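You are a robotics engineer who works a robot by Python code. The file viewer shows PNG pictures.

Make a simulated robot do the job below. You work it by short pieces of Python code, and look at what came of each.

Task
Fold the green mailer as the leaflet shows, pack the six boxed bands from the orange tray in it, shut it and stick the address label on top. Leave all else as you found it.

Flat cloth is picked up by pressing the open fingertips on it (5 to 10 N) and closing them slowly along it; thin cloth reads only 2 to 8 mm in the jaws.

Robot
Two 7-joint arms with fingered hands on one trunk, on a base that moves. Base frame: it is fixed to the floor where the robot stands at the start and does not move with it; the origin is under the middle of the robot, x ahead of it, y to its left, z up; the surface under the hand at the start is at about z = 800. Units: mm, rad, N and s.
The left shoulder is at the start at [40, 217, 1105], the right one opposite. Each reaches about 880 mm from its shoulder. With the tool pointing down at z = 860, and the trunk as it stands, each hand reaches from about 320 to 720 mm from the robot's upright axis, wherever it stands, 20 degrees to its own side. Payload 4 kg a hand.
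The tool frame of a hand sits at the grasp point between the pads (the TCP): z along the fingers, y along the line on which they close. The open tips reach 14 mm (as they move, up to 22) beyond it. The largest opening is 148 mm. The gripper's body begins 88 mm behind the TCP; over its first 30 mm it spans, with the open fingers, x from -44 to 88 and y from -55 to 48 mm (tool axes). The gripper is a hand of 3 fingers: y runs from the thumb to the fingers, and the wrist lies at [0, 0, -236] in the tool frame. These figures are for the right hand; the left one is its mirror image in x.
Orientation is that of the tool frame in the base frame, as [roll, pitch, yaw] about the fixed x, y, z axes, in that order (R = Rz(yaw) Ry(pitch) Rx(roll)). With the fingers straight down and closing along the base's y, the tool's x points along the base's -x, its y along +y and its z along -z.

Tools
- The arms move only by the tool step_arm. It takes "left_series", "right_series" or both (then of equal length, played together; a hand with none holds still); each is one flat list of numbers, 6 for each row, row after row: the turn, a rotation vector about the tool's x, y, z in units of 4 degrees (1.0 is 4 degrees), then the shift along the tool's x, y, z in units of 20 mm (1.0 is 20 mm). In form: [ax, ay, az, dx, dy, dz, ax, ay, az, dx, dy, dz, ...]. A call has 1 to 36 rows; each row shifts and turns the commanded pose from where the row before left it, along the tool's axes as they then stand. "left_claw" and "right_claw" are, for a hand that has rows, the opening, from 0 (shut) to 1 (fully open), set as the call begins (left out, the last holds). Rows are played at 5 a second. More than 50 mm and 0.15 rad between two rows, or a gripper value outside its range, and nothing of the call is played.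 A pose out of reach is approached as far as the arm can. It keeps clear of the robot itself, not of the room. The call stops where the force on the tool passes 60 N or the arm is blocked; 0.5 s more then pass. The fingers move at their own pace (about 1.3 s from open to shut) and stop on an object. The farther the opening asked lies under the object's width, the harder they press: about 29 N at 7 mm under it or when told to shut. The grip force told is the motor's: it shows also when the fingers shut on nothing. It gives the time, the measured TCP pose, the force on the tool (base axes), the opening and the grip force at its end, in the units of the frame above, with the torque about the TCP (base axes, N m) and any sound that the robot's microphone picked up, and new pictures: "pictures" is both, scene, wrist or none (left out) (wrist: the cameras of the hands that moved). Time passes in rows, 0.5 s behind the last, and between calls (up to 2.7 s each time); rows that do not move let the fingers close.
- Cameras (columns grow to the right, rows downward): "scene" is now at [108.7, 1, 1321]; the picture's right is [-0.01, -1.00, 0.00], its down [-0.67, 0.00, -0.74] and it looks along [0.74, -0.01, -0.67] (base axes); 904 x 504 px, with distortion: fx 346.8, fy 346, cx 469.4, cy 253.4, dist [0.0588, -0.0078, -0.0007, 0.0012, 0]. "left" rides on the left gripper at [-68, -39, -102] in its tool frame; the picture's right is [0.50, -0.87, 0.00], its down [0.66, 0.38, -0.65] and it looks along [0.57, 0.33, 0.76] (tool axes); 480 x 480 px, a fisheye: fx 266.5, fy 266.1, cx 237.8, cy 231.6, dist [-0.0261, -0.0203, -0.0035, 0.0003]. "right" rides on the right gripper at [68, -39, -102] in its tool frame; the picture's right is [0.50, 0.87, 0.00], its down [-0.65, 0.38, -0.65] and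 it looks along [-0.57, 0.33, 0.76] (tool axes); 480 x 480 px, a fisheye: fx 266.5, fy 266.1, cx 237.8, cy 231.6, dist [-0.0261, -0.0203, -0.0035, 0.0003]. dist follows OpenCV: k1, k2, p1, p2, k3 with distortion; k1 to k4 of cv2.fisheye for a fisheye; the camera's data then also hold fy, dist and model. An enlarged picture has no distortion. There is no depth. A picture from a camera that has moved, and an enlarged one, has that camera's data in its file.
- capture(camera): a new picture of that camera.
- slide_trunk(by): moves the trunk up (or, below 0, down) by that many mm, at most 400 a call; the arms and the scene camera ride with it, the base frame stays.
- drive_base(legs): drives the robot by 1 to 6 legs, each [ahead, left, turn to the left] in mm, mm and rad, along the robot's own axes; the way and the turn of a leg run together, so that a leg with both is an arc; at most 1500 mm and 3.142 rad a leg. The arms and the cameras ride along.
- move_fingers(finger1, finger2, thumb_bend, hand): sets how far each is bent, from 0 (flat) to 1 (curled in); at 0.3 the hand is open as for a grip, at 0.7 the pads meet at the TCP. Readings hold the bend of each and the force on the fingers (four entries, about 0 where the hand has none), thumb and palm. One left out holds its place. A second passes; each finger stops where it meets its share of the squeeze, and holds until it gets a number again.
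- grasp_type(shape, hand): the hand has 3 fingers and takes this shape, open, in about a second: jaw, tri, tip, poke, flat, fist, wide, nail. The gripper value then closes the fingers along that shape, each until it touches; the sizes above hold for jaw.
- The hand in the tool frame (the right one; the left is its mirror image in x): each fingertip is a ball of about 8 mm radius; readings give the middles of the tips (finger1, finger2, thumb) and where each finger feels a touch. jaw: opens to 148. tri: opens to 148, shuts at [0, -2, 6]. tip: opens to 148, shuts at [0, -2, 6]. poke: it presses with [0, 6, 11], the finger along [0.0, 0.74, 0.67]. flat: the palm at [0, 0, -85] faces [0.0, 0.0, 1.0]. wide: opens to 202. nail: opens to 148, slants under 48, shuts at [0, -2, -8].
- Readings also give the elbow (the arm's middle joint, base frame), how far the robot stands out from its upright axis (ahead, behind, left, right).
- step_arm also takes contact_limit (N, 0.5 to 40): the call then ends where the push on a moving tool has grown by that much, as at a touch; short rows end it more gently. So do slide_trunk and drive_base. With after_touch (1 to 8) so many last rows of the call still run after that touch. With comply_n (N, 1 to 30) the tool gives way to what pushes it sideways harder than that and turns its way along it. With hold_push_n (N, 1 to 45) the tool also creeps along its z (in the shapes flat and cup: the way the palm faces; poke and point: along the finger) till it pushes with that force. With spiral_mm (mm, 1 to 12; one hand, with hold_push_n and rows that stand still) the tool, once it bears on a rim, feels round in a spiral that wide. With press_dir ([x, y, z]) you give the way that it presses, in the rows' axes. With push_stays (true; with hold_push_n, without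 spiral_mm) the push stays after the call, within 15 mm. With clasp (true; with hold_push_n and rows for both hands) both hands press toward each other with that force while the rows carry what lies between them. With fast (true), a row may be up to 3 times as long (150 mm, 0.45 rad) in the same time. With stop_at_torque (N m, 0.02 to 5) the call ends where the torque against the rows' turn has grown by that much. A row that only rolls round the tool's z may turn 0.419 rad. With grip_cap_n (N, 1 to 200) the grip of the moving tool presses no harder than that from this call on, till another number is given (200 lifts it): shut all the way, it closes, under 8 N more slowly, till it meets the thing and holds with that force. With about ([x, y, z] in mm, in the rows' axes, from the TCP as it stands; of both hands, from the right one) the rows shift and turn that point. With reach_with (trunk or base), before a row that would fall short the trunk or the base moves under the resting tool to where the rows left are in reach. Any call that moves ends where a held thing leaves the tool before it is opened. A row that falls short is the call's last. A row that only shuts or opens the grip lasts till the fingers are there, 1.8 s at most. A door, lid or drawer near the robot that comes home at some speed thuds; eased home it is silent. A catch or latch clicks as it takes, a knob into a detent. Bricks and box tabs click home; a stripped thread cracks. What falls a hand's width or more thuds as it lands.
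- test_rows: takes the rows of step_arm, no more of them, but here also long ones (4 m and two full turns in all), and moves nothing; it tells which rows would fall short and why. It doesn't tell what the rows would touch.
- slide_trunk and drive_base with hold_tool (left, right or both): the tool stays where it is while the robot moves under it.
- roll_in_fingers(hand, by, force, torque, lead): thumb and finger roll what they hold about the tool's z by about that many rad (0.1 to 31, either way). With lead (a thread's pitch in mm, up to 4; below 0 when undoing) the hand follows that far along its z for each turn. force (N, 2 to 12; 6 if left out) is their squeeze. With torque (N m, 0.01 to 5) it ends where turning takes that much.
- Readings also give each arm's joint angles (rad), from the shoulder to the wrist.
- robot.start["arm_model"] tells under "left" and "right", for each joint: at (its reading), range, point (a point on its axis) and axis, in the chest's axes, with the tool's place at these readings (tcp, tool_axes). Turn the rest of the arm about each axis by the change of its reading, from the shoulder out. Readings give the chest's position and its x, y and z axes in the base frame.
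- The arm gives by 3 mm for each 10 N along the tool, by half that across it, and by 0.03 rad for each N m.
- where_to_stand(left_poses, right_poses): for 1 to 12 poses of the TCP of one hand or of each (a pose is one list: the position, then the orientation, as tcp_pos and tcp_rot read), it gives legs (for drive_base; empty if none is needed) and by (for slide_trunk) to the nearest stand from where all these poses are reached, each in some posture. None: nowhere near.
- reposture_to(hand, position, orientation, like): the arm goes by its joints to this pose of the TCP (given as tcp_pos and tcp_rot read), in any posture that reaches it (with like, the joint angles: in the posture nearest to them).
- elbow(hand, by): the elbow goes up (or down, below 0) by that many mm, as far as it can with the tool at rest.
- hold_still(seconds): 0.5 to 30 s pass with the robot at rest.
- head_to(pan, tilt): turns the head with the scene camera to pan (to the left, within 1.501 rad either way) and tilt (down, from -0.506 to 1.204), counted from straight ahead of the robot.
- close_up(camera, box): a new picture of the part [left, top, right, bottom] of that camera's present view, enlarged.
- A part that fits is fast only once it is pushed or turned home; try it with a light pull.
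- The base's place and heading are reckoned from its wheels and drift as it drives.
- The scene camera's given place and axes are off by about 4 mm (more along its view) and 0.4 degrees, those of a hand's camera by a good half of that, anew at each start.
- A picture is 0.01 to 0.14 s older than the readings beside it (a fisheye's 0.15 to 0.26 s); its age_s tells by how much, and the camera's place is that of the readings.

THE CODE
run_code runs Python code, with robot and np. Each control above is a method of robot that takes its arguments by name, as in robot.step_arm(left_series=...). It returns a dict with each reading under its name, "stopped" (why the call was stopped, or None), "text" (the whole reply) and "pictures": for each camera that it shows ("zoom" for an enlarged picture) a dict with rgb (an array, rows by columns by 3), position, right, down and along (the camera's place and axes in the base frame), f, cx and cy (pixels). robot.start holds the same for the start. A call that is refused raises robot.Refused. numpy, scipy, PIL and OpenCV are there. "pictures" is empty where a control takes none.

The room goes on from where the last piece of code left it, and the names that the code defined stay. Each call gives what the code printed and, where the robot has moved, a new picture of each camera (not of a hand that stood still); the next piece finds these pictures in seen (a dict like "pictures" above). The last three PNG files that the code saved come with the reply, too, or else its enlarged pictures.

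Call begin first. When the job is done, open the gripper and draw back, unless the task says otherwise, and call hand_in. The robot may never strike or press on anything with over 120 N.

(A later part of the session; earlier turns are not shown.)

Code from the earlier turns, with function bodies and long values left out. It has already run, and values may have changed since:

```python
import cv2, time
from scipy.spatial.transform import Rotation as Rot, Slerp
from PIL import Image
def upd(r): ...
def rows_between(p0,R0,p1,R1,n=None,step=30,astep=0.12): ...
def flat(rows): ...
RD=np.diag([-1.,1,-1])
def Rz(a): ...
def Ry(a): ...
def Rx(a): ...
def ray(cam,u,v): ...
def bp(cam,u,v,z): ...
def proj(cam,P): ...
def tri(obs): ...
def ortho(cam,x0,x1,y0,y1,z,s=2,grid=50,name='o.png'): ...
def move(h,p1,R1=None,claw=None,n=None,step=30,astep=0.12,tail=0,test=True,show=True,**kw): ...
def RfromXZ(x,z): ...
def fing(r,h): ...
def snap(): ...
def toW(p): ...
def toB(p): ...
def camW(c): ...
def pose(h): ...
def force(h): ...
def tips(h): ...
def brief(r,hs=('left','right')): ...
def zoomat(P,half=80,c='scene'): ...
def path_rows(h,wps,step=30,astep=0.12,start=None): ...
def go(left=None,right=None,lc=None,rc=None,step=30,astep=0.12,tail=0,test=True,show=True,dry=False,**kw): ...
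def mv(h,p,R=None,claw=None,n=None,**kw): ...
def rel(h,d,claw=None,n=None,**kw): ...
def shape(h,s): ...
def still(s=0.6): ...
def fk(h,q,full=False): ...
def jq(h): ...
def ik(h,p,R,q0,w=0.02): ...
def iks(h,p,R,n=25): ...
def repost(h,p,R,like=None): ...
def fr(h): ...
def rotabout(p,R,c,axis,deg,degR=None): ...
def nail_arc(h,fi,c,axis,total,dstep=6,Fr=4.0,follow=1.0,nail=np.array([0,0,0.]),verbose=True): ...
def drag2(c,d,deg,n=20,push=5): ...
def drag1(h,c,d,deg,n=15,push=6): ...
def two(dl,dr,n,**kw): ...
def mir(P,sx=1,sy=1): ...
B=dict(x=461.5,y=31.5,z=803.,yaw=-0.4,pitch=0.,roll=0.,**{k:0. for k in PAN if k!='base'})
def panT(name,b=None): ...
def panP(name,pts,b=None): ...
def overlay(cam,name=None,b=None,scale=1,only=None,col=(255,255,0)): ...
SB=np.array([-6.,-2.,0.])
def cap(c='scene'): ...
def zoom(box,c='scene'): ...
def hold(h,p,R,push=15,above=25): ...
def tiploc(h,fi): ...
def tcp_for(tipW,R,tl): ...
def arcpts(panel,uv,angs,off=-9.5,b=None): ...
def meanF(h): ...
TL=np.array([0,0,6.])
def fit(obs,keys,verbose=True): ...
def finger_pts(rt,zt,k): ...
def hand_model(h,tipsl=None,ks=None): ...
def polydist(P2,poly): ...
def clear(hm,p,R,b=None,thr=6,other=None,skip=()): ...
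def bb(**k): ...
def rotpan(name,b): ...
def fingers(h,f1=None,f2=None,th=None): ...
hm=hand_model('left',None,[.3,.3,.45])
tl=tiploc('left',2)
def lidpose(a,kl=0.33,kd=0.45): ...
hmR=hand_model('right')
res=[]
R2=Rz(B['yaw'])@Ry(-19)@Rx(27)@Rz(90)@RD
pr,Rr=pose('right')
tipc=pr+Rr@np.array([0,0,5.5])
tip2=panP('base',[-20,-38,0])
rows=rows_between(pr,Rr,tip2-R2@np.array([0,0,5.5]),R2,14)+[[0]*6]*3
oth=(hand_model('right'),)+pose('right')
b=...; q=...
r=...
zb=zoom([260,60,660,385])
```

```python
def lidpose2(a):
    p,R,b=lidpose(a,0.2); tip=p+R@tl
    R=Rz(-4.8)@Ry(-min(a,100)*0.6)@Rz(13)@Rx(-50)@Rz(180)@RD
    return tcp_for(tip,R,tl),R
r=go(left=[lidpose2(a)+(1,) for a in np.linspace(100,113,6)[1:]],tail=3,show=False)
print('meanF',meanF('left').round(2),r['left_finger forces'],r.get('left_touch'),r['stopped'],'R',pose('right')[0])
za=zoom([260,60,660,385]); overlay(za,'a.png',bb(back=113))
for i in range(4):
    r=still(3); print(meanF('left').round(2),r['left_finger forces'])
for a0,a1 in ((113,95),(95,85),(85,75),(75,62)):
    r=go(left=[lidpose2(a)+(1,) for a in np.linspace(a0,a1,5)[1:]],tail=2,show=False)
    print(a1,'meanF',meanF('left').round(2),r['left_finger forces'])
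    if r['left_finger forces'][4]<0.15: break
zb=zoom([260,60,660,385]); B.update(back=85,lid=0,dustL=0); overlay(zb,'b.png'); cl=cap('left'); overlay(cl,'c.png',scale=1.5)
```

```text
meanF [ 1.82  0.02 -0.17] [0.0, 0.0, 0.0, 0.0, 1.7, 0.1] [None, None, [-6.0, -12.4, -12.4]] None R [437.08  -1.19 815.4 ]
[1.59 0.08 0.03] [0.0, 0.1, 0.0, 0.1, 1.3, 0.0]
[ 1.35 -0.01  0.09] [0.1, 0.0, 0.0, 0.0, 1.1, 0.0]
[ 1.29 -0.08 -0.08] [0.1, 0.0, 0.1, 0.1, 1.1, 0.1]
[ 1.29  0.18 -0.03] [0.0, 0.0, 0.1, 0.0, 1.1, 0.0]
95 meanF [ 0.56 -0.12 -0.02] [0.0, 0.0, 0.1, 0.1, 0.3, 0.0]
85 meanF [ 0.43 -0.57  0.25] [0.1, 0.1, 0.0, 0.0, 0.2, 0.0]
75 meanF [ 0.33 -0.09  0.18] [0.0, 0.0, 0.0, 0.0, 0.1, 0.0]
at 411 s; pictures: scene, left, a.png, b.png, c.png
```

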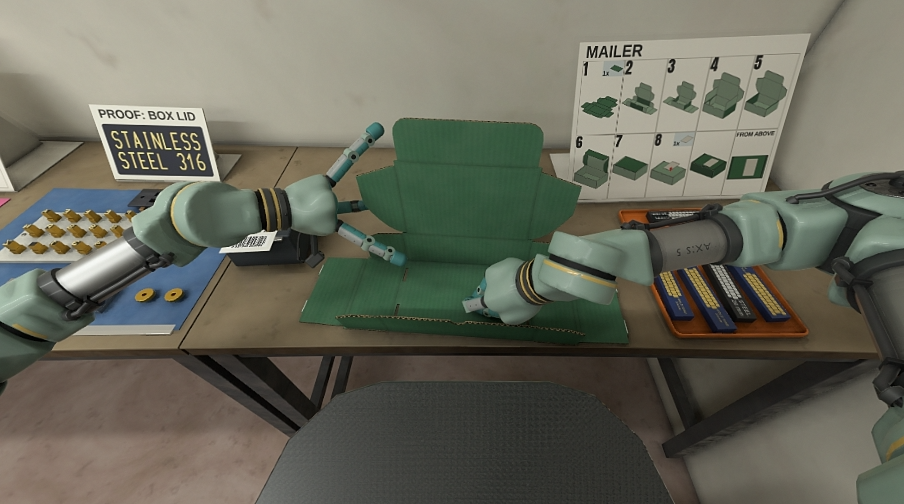

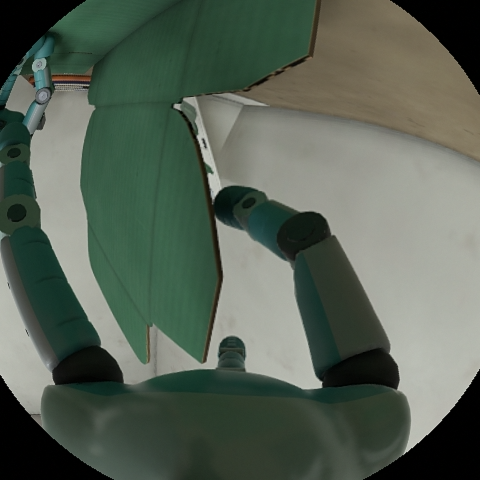

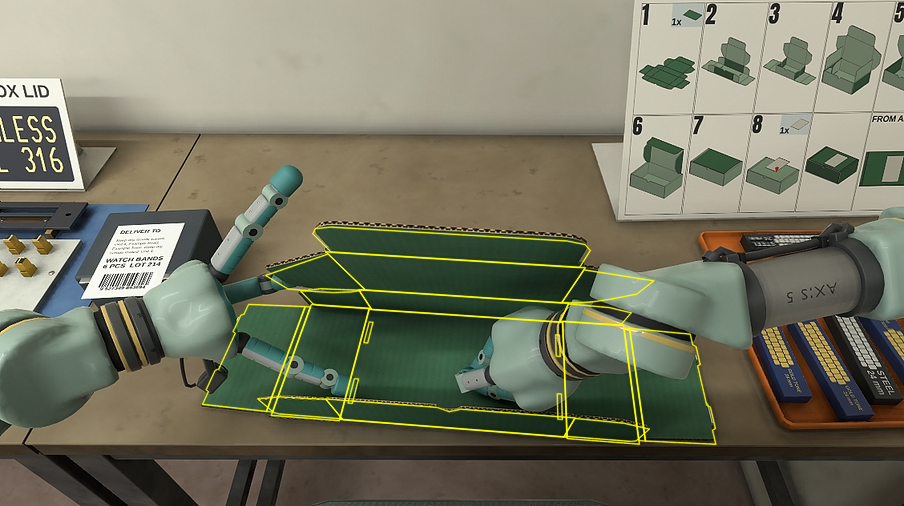

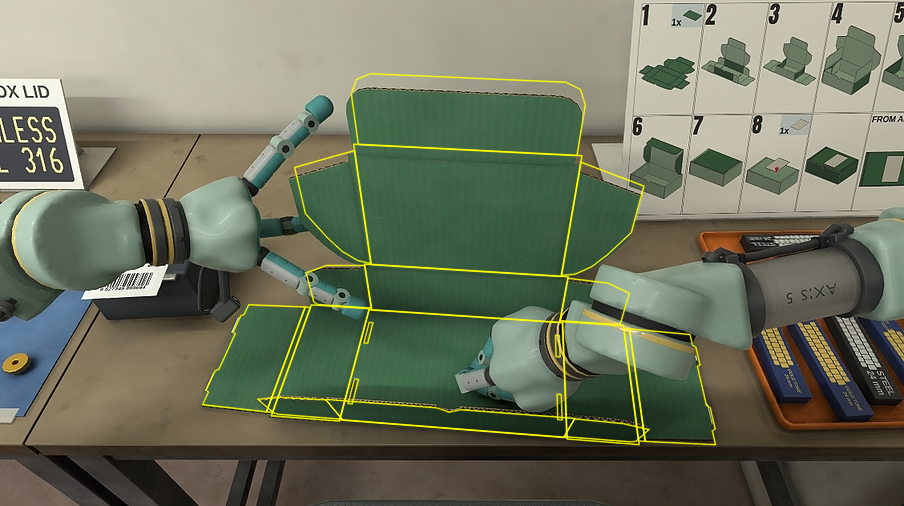

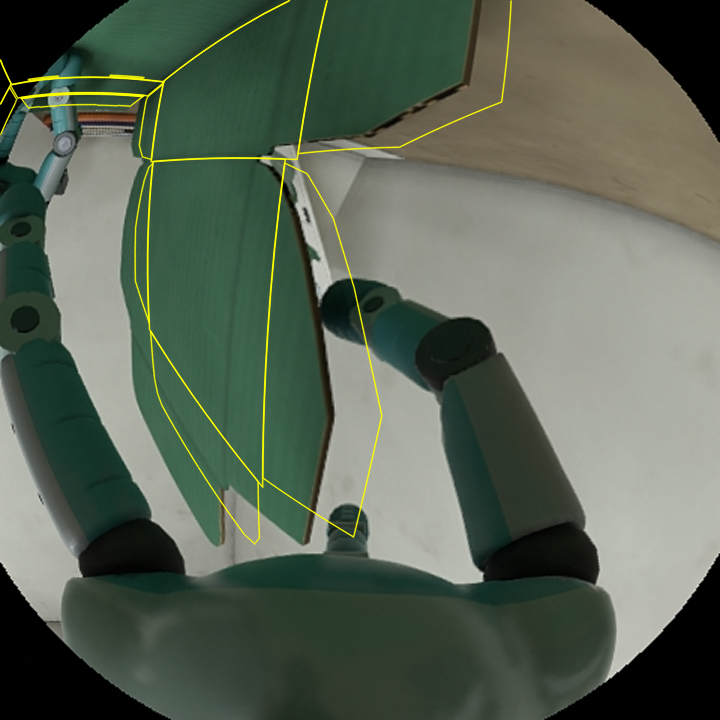

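```python
fit([('tuck',(358.5,82),zb,(366,88)),('tuck',(358.5,-82),zb,(567,97)),('back',(146.5,113),zb,(364,266)),('dustL',(264.5,167.5),zb,(289,179)),('dustR',(264.5,-167.5),zb,(644,196)),('beL',(128,183),cl,(312,57)),('dustL',(264.5,167.5),cl,(205,362))],['back','lid','dustL','dustR'])
pl,Rl=pose('left')
go(left=[(pl+[8,10,0],Rl,2),(pl+[10,70,25],Rl,5),([450,290,980],Rz(120)@RD)],show=False)
shape('left','poke')
pr,Rr=pose('right')
RRh=Rz(B['yaw'])@Rx(15)@Rz(90)@RD
go(right=[(pr+[3,-3,12],Rr,2),(panP('base',[3,-55,35]),RRh)],show=False)
hold('right',panP('base',[3,-55,15]),RRh,18,12)
RP2=Rz(B['yaw'])@Ry(-12)@Rx(-8)@Rz(-90)@RD
pts=arcpts('front',(-135,70),np.linspace(64,113,11),off=-8.5)
go(left=[([380,200,950],Rz(-80)@RD),(tcp_for(pts[0],RP2,TL)+[-5,0,40],RP2),(tcp_for(pts[0],RP2,TL),RP2,3)])
```

```text
{'back': 96.5, 'lid': -7.8, 'dustL': -4.1, 'dustR': -6.2} res [-2.7  0.9 -0.4  1.  -2.5  6.4 -0.  -1.2  1.  -0.4  7.7 -8.4  8.2 14.8]
t 421.2 stopped: None
  R p [457.4 -28.1 816.7] z [ 0.03  0.25 -0.97] y [-1.    0.09 -0.01] F [-0.7 -6.1 17.4] w 0.0 gf 29.0 ff [0.0, 0.1, 0.1, 0.0, 0.0, 0.0]
Traceback (most recent call last):
  File "code64", line 12, in <module>
    go(left=[([380,200,950],Rz(-80)@RD),(tcp_for(pts[0],RP2,TL)+[-5,0,40],RP2),(tcp_for(pts[0],RP2,TL),RP2,3)])
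    ~~^^^^^^^^^^^^^^^^^^^^^^^^^^^^^^^^^^^^^^^^^^^^^^^^^^^^^^^^^^^^^^^^^^^^^^^^^^^^^^^^^^^^^^^^^^^^^^^^^^^^^^^^^
  File "code11", line 47, in go
    if 'short' in t: raise RuntimeError('TEST: '+t)
                     ^^^^^^^^^^^^^^^^^^^^^^^^^^^^^^
RuntimeError: TEST: left hand would fall short: row 21, 22, 23, 24, 25, 26, 28 (row 21: joint 6, 7 at its end (1 is at the shoulder); short by 5.0 mm and 0.105 rad; the last pose is in reach with the trunk moved by 50.0 mm; with reach_with the robot looks for a place from which the rows are in reach)
left fingertips at the last pose, as now bent (base frame): [[459.0, 29.0, 897.0], [467.0, 62.0, 892.0], [459.0, 41.0, 855.0]]
at 421 s; pictures: scene, right, left
```

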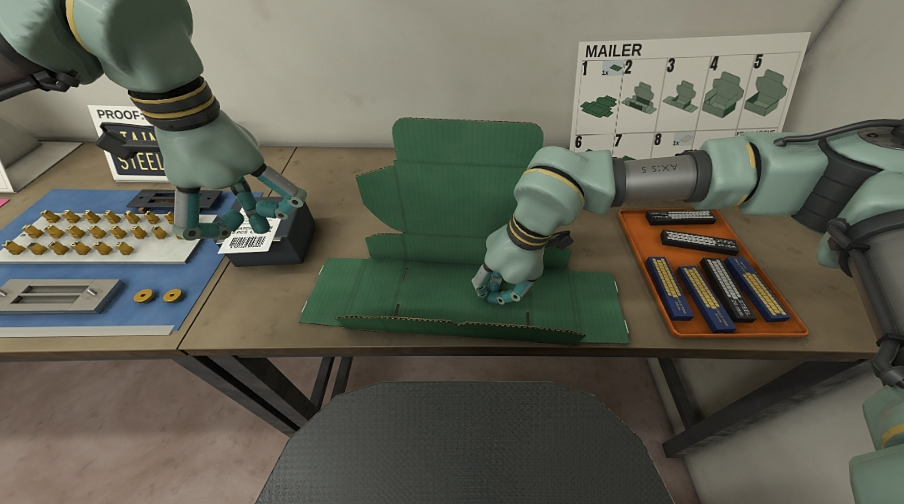

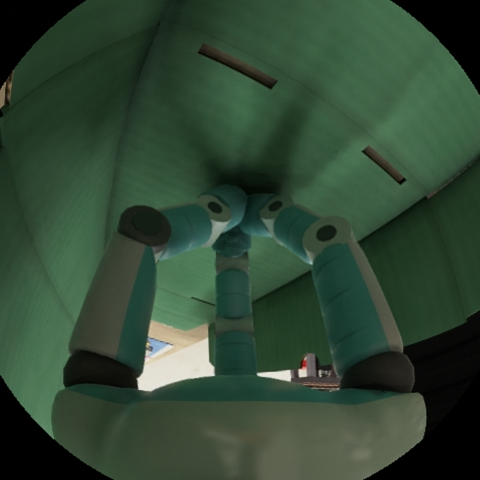

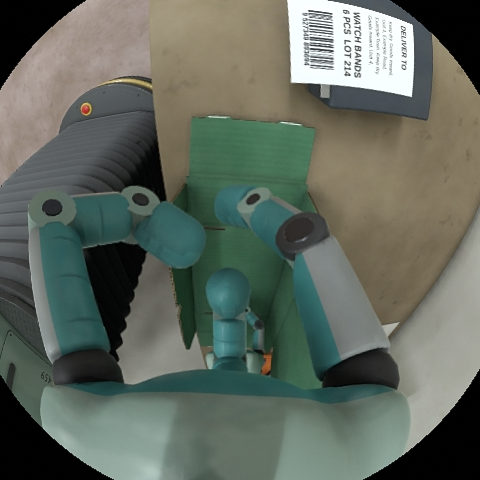

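```python
B.update(back=90,lid=0,dustL=3,dustR=0)
RP2=Rz(B['yaw'])@Ry(-12)@Rz(-68)@RD
pts=arcpts('front',(-136,75),np.linspace(64,113,11),off=-8.5)
go(left=[([420,200,950],Rz(-50)@RD),(tcp_for(pts[0],RP2,TL)+[-3,0,40],RP2),(tcp_for(pts[0],RP2,TL),RP2,3)])
r=go(left=[(tcp_for(p,RP2,TL),RP2,1) for p in pts[1:]],tail=3,show=False)
print('tip',tips('left')[2].round(1),pts[-1].round(1),'meanF',meanF('left').round(2),r['left_finger forces'],r.get('left_touch'),r['stopped'],'R',pose('right')[0])
za=zoom([260,150,660,385]); overlay(za,'a.png',bb(front=113))
r=still(6); print(meanF('left'))
r=go(left=[(tcp_for(p,RP2,TL),RP2,1) for p in pts[::-1][1:]]+[(tcp_for(pts[0],RP2,TL)+[0,0,50],RP2),([400,280,930],Rz(110)@RD)],show=False)
zb=zoom([260,150,660,385]); B['front']=88; overlay(zb,'b.png'); cl=cap('left'); overlay(cl,'c.png',scale=2)
```

```text
t 429.1 stopped: None
  L p [350.6 111.  862.4] z [ 0.21 -0.02 -0.98] y [0.94 0.3  0.19] F [ 0.3  0.5 -0.8] w 0.0 gf 0.0 ff [0.1, 0.0, 0.0, 0.1, 0.0, 0.1]
tip [405.4 103.3 861.9] [405.2 104.6 862.9] meanF [-2.44  0.78 -0.23] [0.0, 0.1, 0.0, 0.0, 2.5, 0.0] [None, None, [-4.3, 1.3, 14.8]] None R [457.68 -27.93 816.5 ]
[-2.11  0.12  0.86]
Traceback (most recent call last):
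  File "code65", line 10, in <module>
    r=go(left=[(tcp_for(p,RP2,TL),RP2,1) for p in pts[::-1][1:]]+[(tcp_for(pts[0],RP2,TL)+[0,0,50],RP2),([400,280,930],Rz(110)@RD)],show=False)
  File "code11", line 47, in go
    if 'short' in t: raise RuntimeError('TEST: '+t)
                     ^^^^^^^^^^^^^^^^^^^^^^^^^^^^^^
RuntimeError: TEST: left hand would fall short: row 25, 26, 27, 28, 29, 30, 31, 32, 33, 34, 35, 36 (row 25: joint 3, 7 at its end (1 is at the shoulder); short by 7.0 mm and 0.105 rad; another posture of the arm reaches the last pose; with reach_with the robot looks for a place from which the rows are in reach)
left fingertips at the last pose, as now bent (base frame): [[505.0, 208.0, 960.0], [521.0, 178.0, 961.0], [522.0, 197.0, 922.0]]
at 438 s; pictures: scene, left, a.png
```

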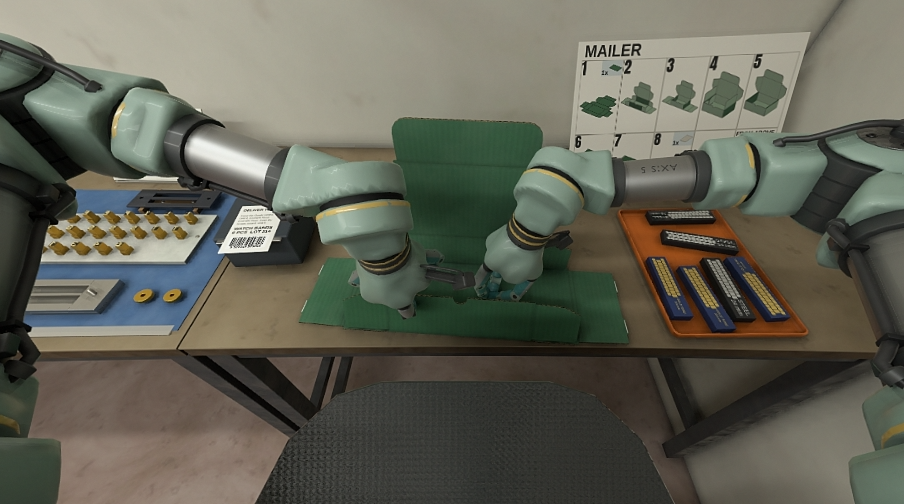

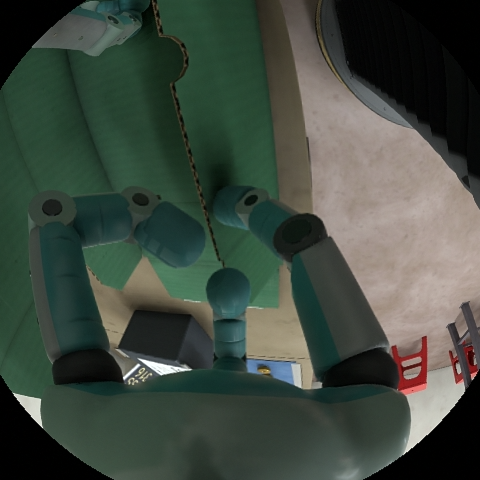

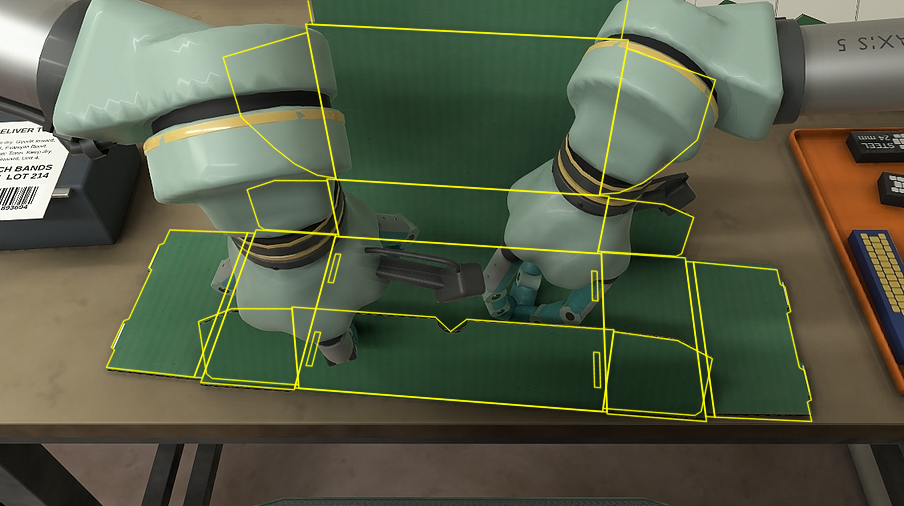

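```python
r=go(left=[(tcp_for(p,RP2,TL),RP2,1) for p in pts[::-1][1:]]+[(tcp_for(pts[0],RP2,TL)+[0,0,50],RP2),([400,230,930],Rz(10)@RD),([420,290,920],Rz(115)@RD)],show=False)
shape('left','jaw')
zb=zoom([260,150,660,385]); B['front']=88; overlay(zb,'b.png'); cl=cap('left'); overlay(cl,'c.png',scale=2)
```

```text
at 449 s; pictures: scene, left, b.png, c.png
```

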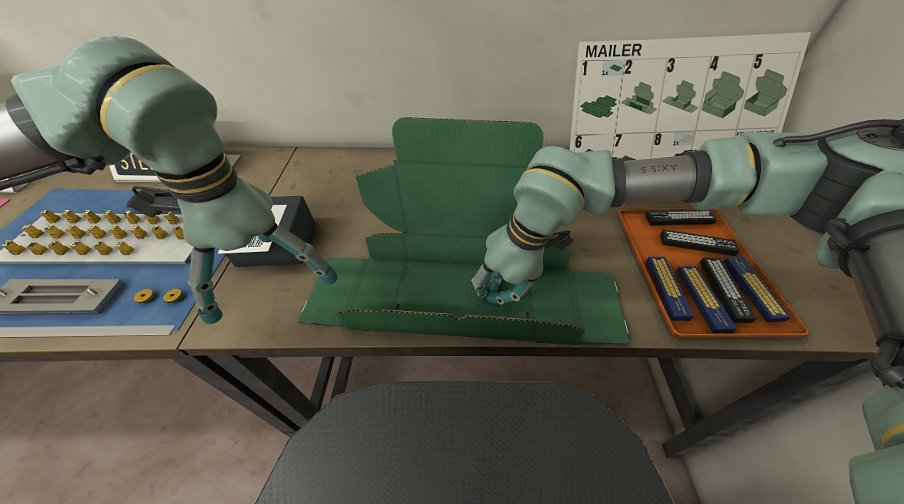

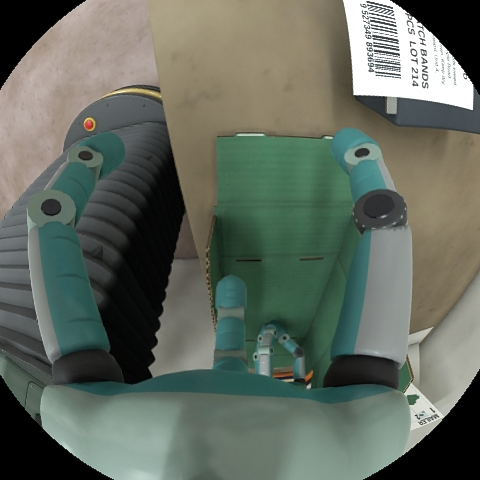

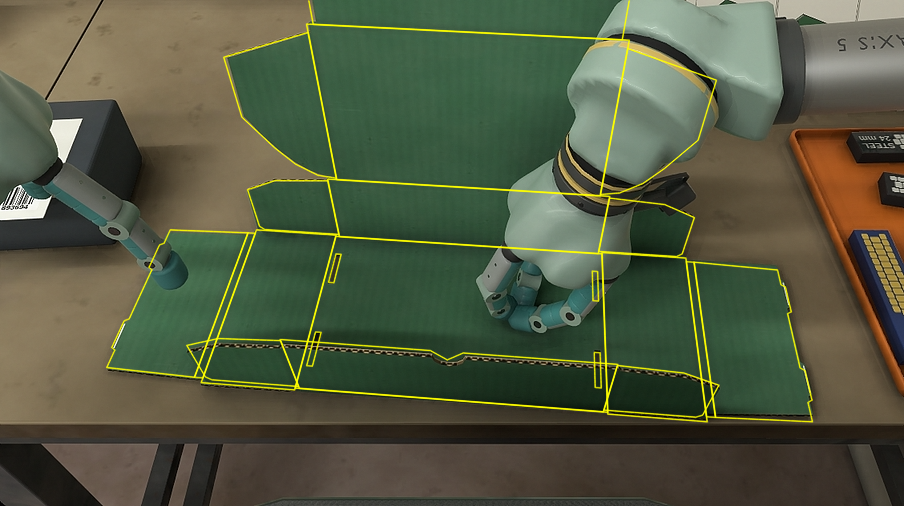

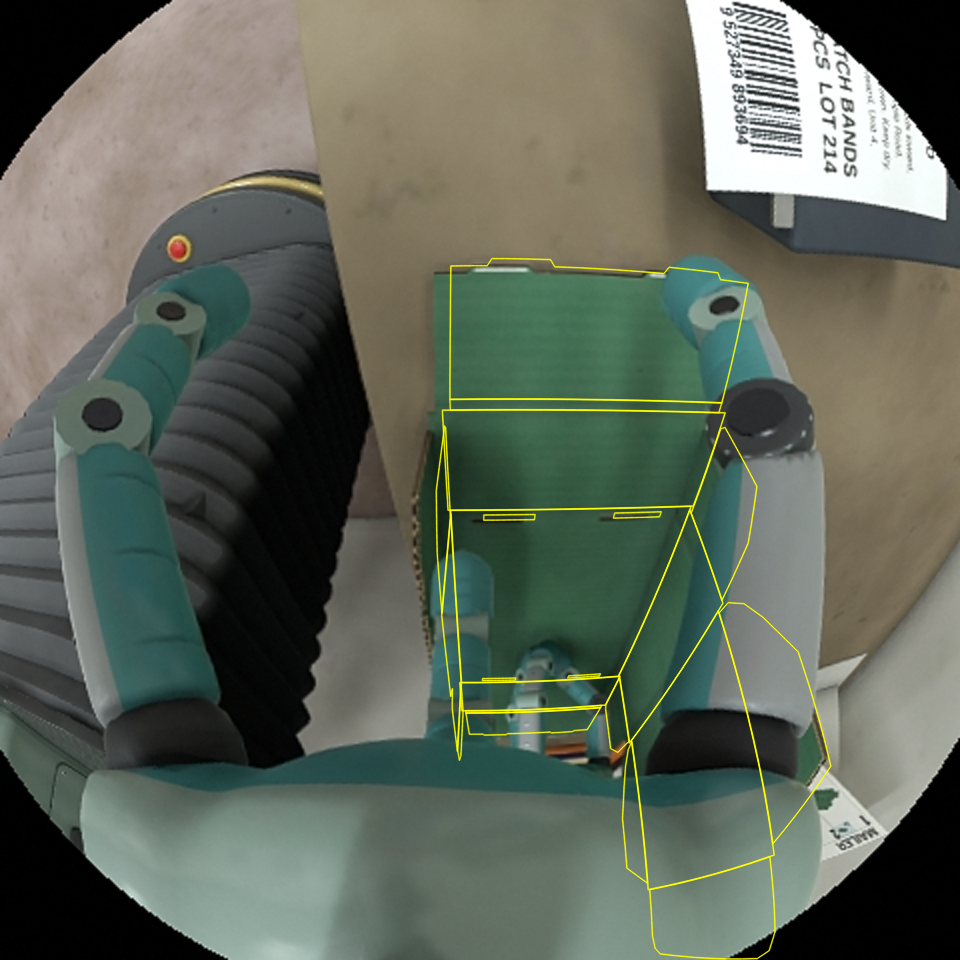

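```python
still(1); B['front']=85
cl1=cap('left'); overlay(cl1,'a.png',scale=2); print(pose('left')[0])
go(left=[([430,220,930],Rz(150)@RD)],tail=3,show=False); still(1)
cl2=cap('left'); overlay(cl2,'b.png',scale=2)
cr=cap('right'); overlay(cr,'c.png',scale=2)
```

```text
[421.55 291.34 919.1 ]
at 453 s; pictures: scene, left, a.png, b.png, c.png
```

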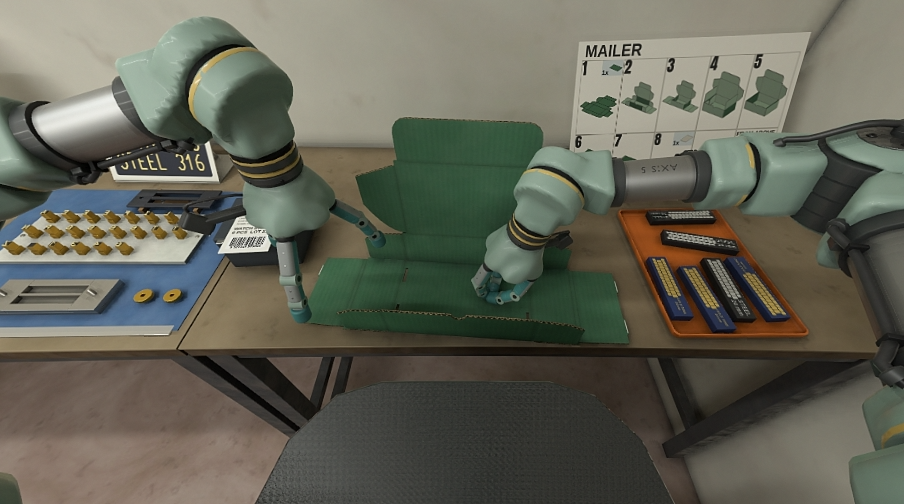

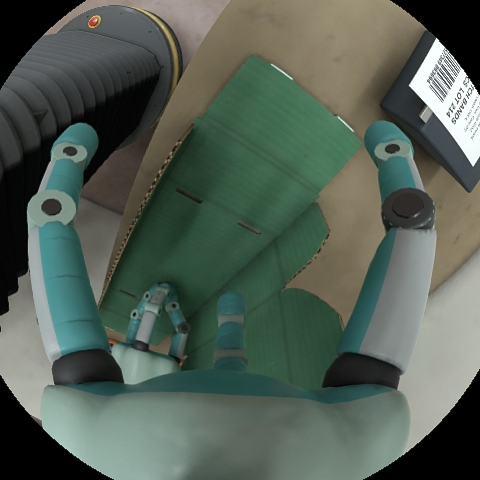

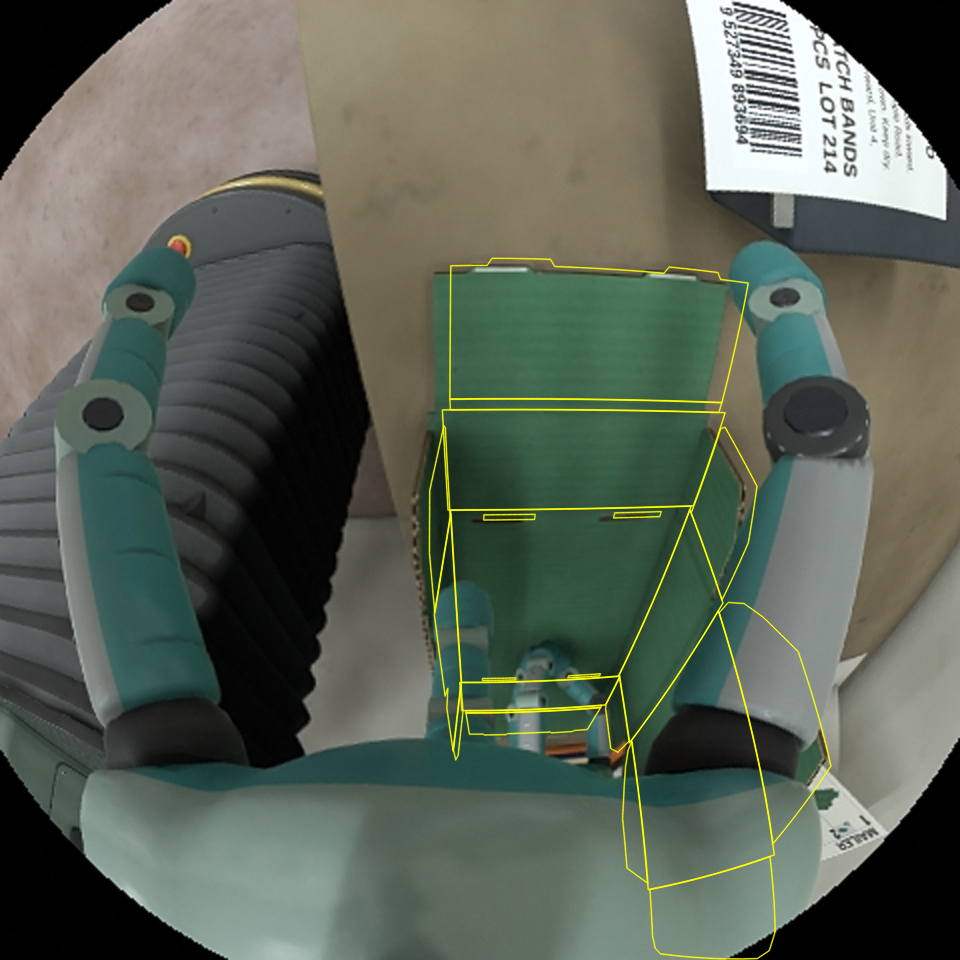

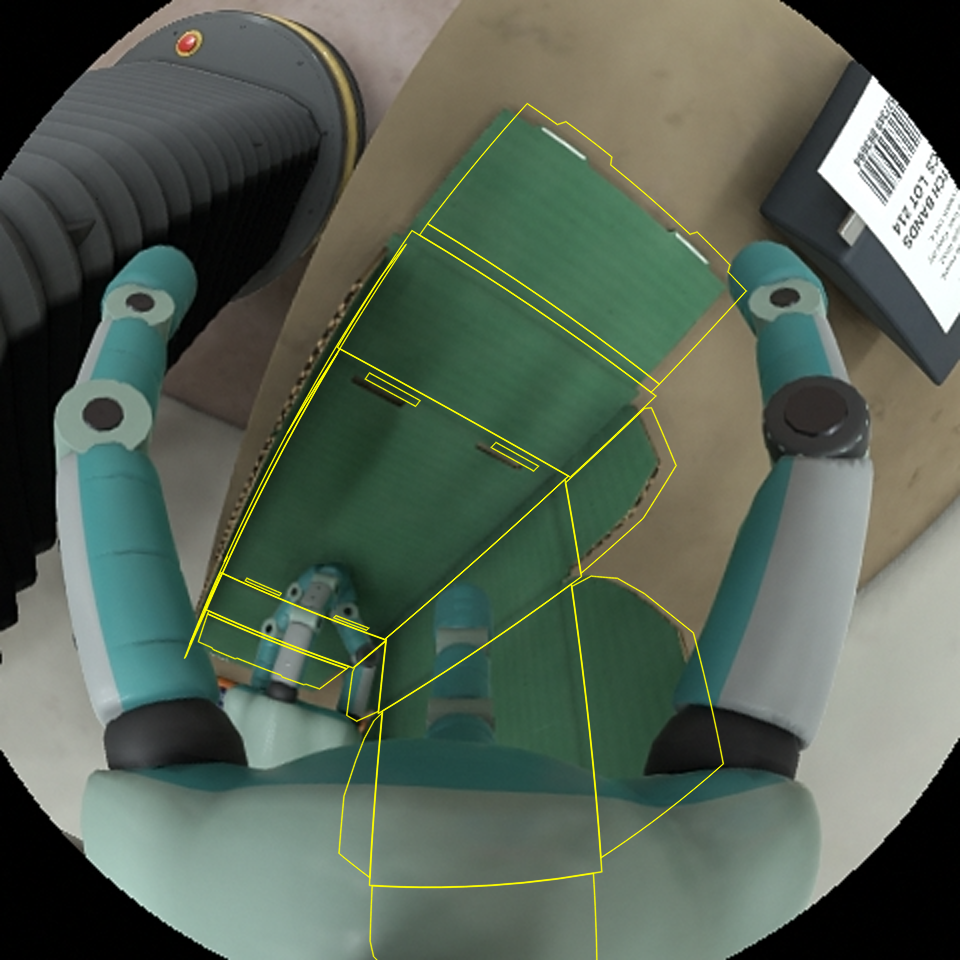

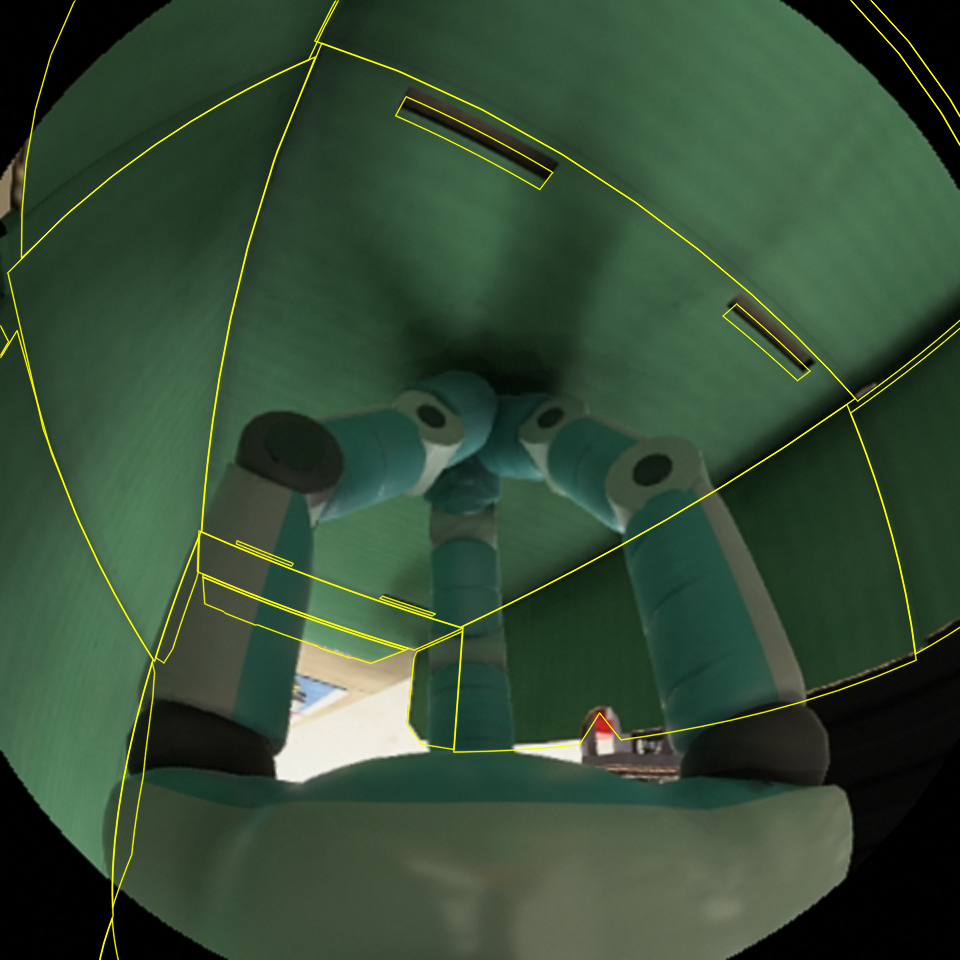

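```python
print({k:v for k,v in cl2.items() if k!='rgb'}); print({k:v for k,v in cr.items() if k!='rgb'})
p,R=pose('left'); print(R.T@(cl2['position']-p),R.T@cl2['right'],R.T@cl2['along'])
im=cv2.resize(cl2['rgb'],None,fx=2,fy=2,interpolation=cv2.INTER_CUBIC)
n,L,rad=hand_model('left')
for u in proj(cl2,p+L@R.T)[:36]: cv2.circle(im,(int(u[0]*2+0.5),int(u[1]*2+0.5)),3,(255,255,0),-1)
Image.fromarray(im).save('a.png')
c0=robot.start['pictures']['right']; 
im=cv2.resize(c0['rgb'],None,fx=2,fy=2,interpolation=cv2.INTER_CUBIC)
p=np.array(robot.start['right_tcp_pos']);R=Rot.from_euler('xyz',robot.start['right_tcp_rot']).as_matrix()
n,L,rad=hand_model('right',robot.start['right_fingertips'])
for u in proj(c0,p+L@R.T)[:36]: cv2.circle(im,(int(u[0]*2+0.5),int(u[1]*2+0.5)),3,(255,255,0),-1)
Image.fromarray(im).save('b.png')
```

```text
{'position': array([ 389.46,  287.66, 1032.9 ]), 'right': array([0.86, 0.5 , 0.  ]), 'down': array([ 0.38, -0.65,  0.65]), 'along': array([ 0.33, -0.57, -0.76]), 'f': 266.5, 'cx': 237.8, 'cy': 231.6, 'fy': 266.1, 'dist': array([-0.03, -0.02, -0.  ,  0.  ]), 'model': 'fisheye', 'age_s': 0.2, 'W': True}
{'position': array([ 488.12, -122.2 ,  898.2 ]), 'right': array([-0.91, -0.4 , -0.14]), 'down': array([-0.34,  0.5 ,  0.8 ]), 'along': array([-0.25,  0.77, -0.59]), 'f': 266.5, 'cx': 237.8, 'cy': 231.6, 'fy': 266.1, 'dist': array([-0.03, -0.02, -0.  ,  0.  ]), 'model': 'fisheye', 'age_s': 0.206, 'W': True}
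[ -68.42  -39.79 -101.47] [ 0.5  -0.87  0.  ] [0.57 0.33 0.75]
at 453 s; pictures: a.png, b.png
```

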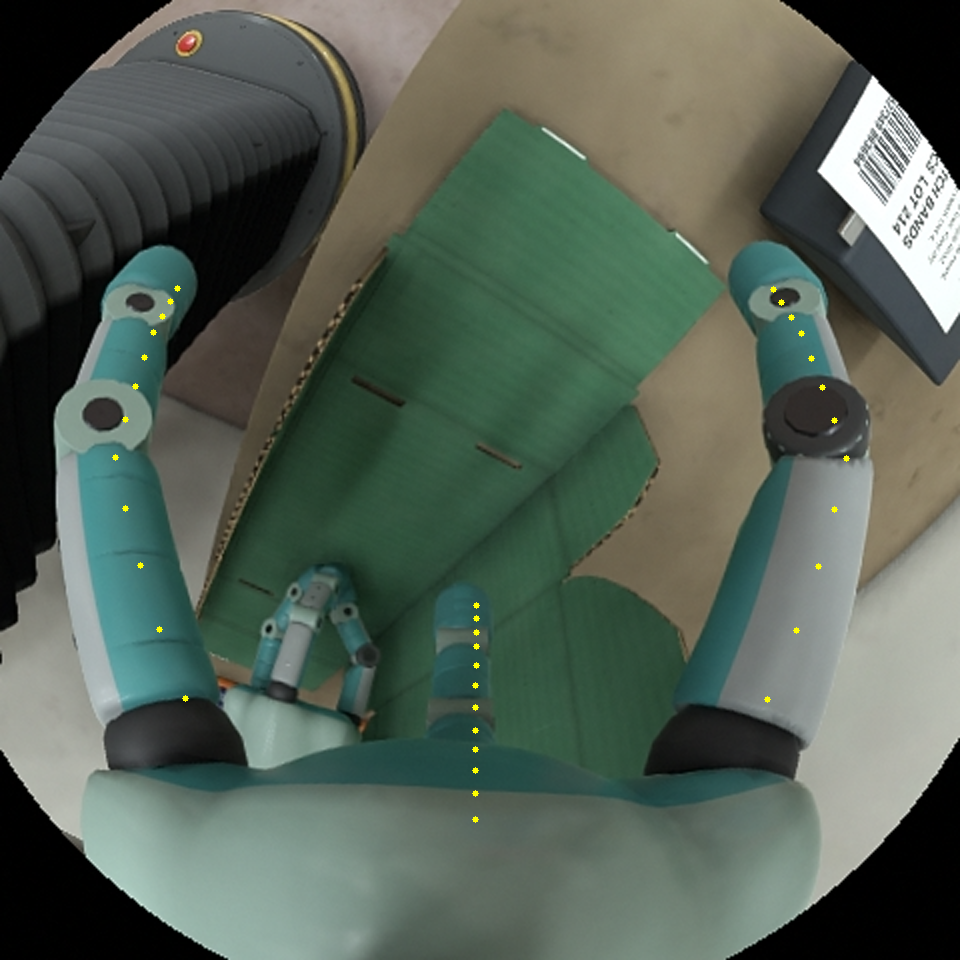

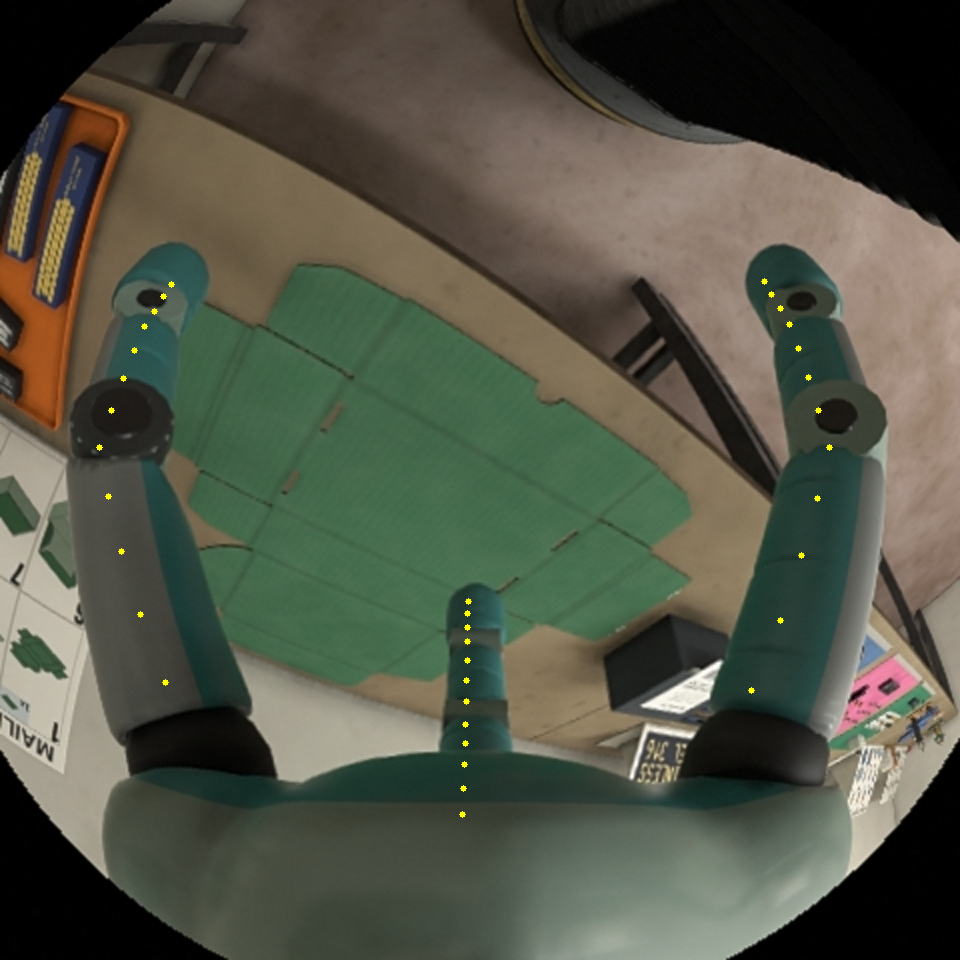

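```python
def fixcam(d,c):
    if c=='scene': d['position']=d['position']+SB
    elif c=='left':
        Q=Rot.from_rotvec(np.array(d['down'])*np.radians(1.5)).as_matrix()
        d['right']=Q@d['right'];d['along']=Q@d['along']
    return d
def cap(c='scene'): return fixcam(camW(robot.capture(camera=c)['pictures'][c]),c)
def zoom(box,c='scene'): return fixcam(camW(robot.close_up(camera=c,box=[int(b) for b in box])['pictures']['zoom']),c)
c1=fixcam(dict(cl1),'left');c2=fixcam(dict(cl2),'left')
h2=lambda u,v:(u/2-0.25,v/2-0.25)
obs=[('inL',(-69.5,263.7),c1,h2(433,271)),('inL',(69.5,263.7),c1,h2(728,283)),('base',(-39.7,109.7),c1,h2(499,520)),('base',(39.7,109.7),c1,h2(627,519)),
('inL',(-69.5,263.7),c2,h2(508,109)),('inL',(69.5,263.7),c2,h2(725,286)),('base',(-39.7,109.7),c2,h2(379,391)),('base',(39.7,109.7),c2,h2(499,456)),('base',(-39.7,-109.7),c2,h2(255,586)),
('base',(39.7,-109.7),cr,h2(482,131)),('base',(-39.7,-109.7),cr,h2(771,335))]
Bs=dict(B); fit(obs,['x','y','yaw']); print(Bs['x'],Bs['y'],Bs['yaw'])
fit(obs,['x','y','yaw','z'])
```

```text
{'x': 456.8, 'y': 22.8, 'yaw': -4.4} res [ 0.4 -0.1  3.   2.9 -4.9 -0.4 -5.1 -2.4  0.2 -3.2  3.4  5.1 -3.6  1.  -1.2  2.1 -5.3  2.5 -5.6  0.6  3.7  1.9]
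457 25 -4.8
{'x': 456.8, 'y': 22.9, 'yaw': -4.5, 'z': 801.4} res [ 1.2 -1.7  2.3  1.8 -4.8 -2.4 -5.5 -4.1  0.7 -3.2  2.5  4.3 -3.  -0.7 -1.2  0.4 -5.1  0.8 -3.3 -0.9  2.2 -1.3]
at 453 s; pictures: none, as the robot has not moved
```

```python
SB=np.array([-6.,-3.5,0.]); B.update(x=456.8,y=23.2,z=802.8,yaw=-4.6)
def faz(h,fi):
    d={'right':[150,30,-90],'left':[30,150,-90]}[h][fi]; return d
def Rlean(h,fi,phi,tau): return Rz(B['yaw'])@Rz(phi)@Ry(tau)@Rz(-faz(h,fi))@RD
def jawtips(h,c):
    r=4+78*c if c>0 else 5; r=np.interp(c,[0,0.15,0.3,0.5,0.75,1],[5,18.3,30,44.5,63.5,82]); sx=1 if h=='right' else -1
    return np.array([[0.866*r*sx,0.5*r,6],[-0.866*r*sx,0.5*r,6],[0,-r,6]])
Q0={'left':np.array([1.7,0.7,-1.6,1.7,-2,1.9,0.]),'right':np.array([1.7,0.7,-1.6,1.7,-2,1.9,0.])}
def evalpath(h,hm,poses,bs,oth,ignore,q=None):
    worst=(99,None);q=Q0[h] if q is None else q;mm=9;q7=[]
    for (p,R),b in zip(poses,bs):
        c=[x for x in clear(hm,p,R,b,thr=25,other=oth) if not ignore(x)]
        if c and c[0][2]<worst[0]: worst=(c[0][2],c[0],len(q7))
        q,e,an,m=ik(h,p,R,q); mm=min(mm,m if (e<2 and an<0.03) else -1); q7.append(round(q[6],1))
    return worst,round(mm,2),q7
oth=(hand_model('right'),)+pose('right')
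for ear,sx in (('feL',-1),('beL',1)):
  res=[]
  for claw in (1.0,0.6):
    T=jawtips('left',claw);hm=hand_model('left',T,[.4]*3)
    for phi in (60,90,120,150,180):
      for tau in (30,45):
        R=Rlean('left',1,phi,tau); es=[-8,30,60,90,120]; bs=[bb(**{ear:max(e,0)}) for e in es]
        poses=[(tcp_for(panP(ear,[sx*112,170,-9.5],bb(**{ear:e})),R,T[1]),R) for e in es]
        res.append((evalpath('left',hm,poses,bs,oth,lambda x:x[0]==ear and x[1]=='f1d'),claw,phi,tau))
  res.sort(key=lambda x:-x[0][0][0]); print(ear)
  for x in res[:6]: print('  ',x)
```

```text
feL
   (((8, ('feL', 'f1m', 8), 4), np.float64(0.04), [np.float64(-1.1), np.float64(-1.2), np.float64(-1.1), np.float64(-1.0), np.float64(-0.9)]), 0.6, 120, 45)
   (((7, ('feL', 'f1m', 7), 4), np.float64(0.07), [np.float64(-1.1), np.float64(-1.1), np.float64(-1.1), np.float64(-1.1), np.float64(-1.0)]), 0.6, 120, 30)
   (((6, ('feL', 'f1m', 6), 0), np.float64(0.29), [np.float64(-2.1), np.float64(-2.2), np.float64(-2.2), np.float64(-2.1), np.float64(-2.0)]), 0.6, 90, 45)
   (((3, ('feL', 'f1m', 3), 1), np.float64(0.25), [np.float64(-2.0), np.float64(-2.1), np.float64(-2.1), np.float64(-2.0), np.float64(-1.9)]), 1.0, 90, 45)
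   (((0, ('feL', 'f1m', 0), 1), np.float64(0.19), [np.float64(-1.7), np.float64(-1.8), np.float64(-1.9), np.float64(-1.8), np.float64(-1.7)]), 1.0, 90, 30)
   (((0, ('front', 'f2d', 0), 2), np.float64(0.21), [np.float64(-1.8), np.float64(-1.9), np.float64(-1.9), np.float64(-1.9), np.float64(-1.8)]), 0.6, 90, 30)
beL
   (((-9, ('dustL', 'f0p', -9), 2), np.float64(0.39), [np.float64(-1.7), np.float64(-1.5), np.float64(-1.4), np.float64(-1.3), np.float64(-1.2)]), 0.6, 120, 45)
   (((-10, ('dustL', 'palm', -10), 0), np.float64(0.52), [np.float64(-2.5), np.float64(-2.4), np.float64(-2.3), np.float64(-2.1), np.float64(-2.1)]), 1.0, 90, 45)
   (((-11, ('lid', 'f0p', -11), 3), np.float64(0.44), [np.float64(-2.6), np.float64(-2.5), np.float64(-2.3), np.float64(-2.2), np.float64(-2.1)]), 0.6, 90, 45)
   (((-11, ('dustL', 'f2p', -11), 0), np.float64(0.08), [np.float64(-0.6), np.float64(-0.5), np.float64(-0.4), np.float64(-0.3), np.float64(-0.3)]), 0.6, 150, 45)
   (((-17, ('dustL', 'palm', -17), 2), -1, [np.float64(-3.0), np.float64(-3.0), np.float64(-3.0), np.float64(-2.8), np.float64(-2.8)]), 1.0, 60, 45)
   (((-17, ('dustL', 'palm', -17), 0), np.float64(0.41), [np.float64(-1.6), np.float64(-1.5), np.float64(-1.4), np.float64(-1.2), np.float64(-1.1)]), 1.0, 120, 45)
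at 453 s; pictures: none, as the robot has not moved
```

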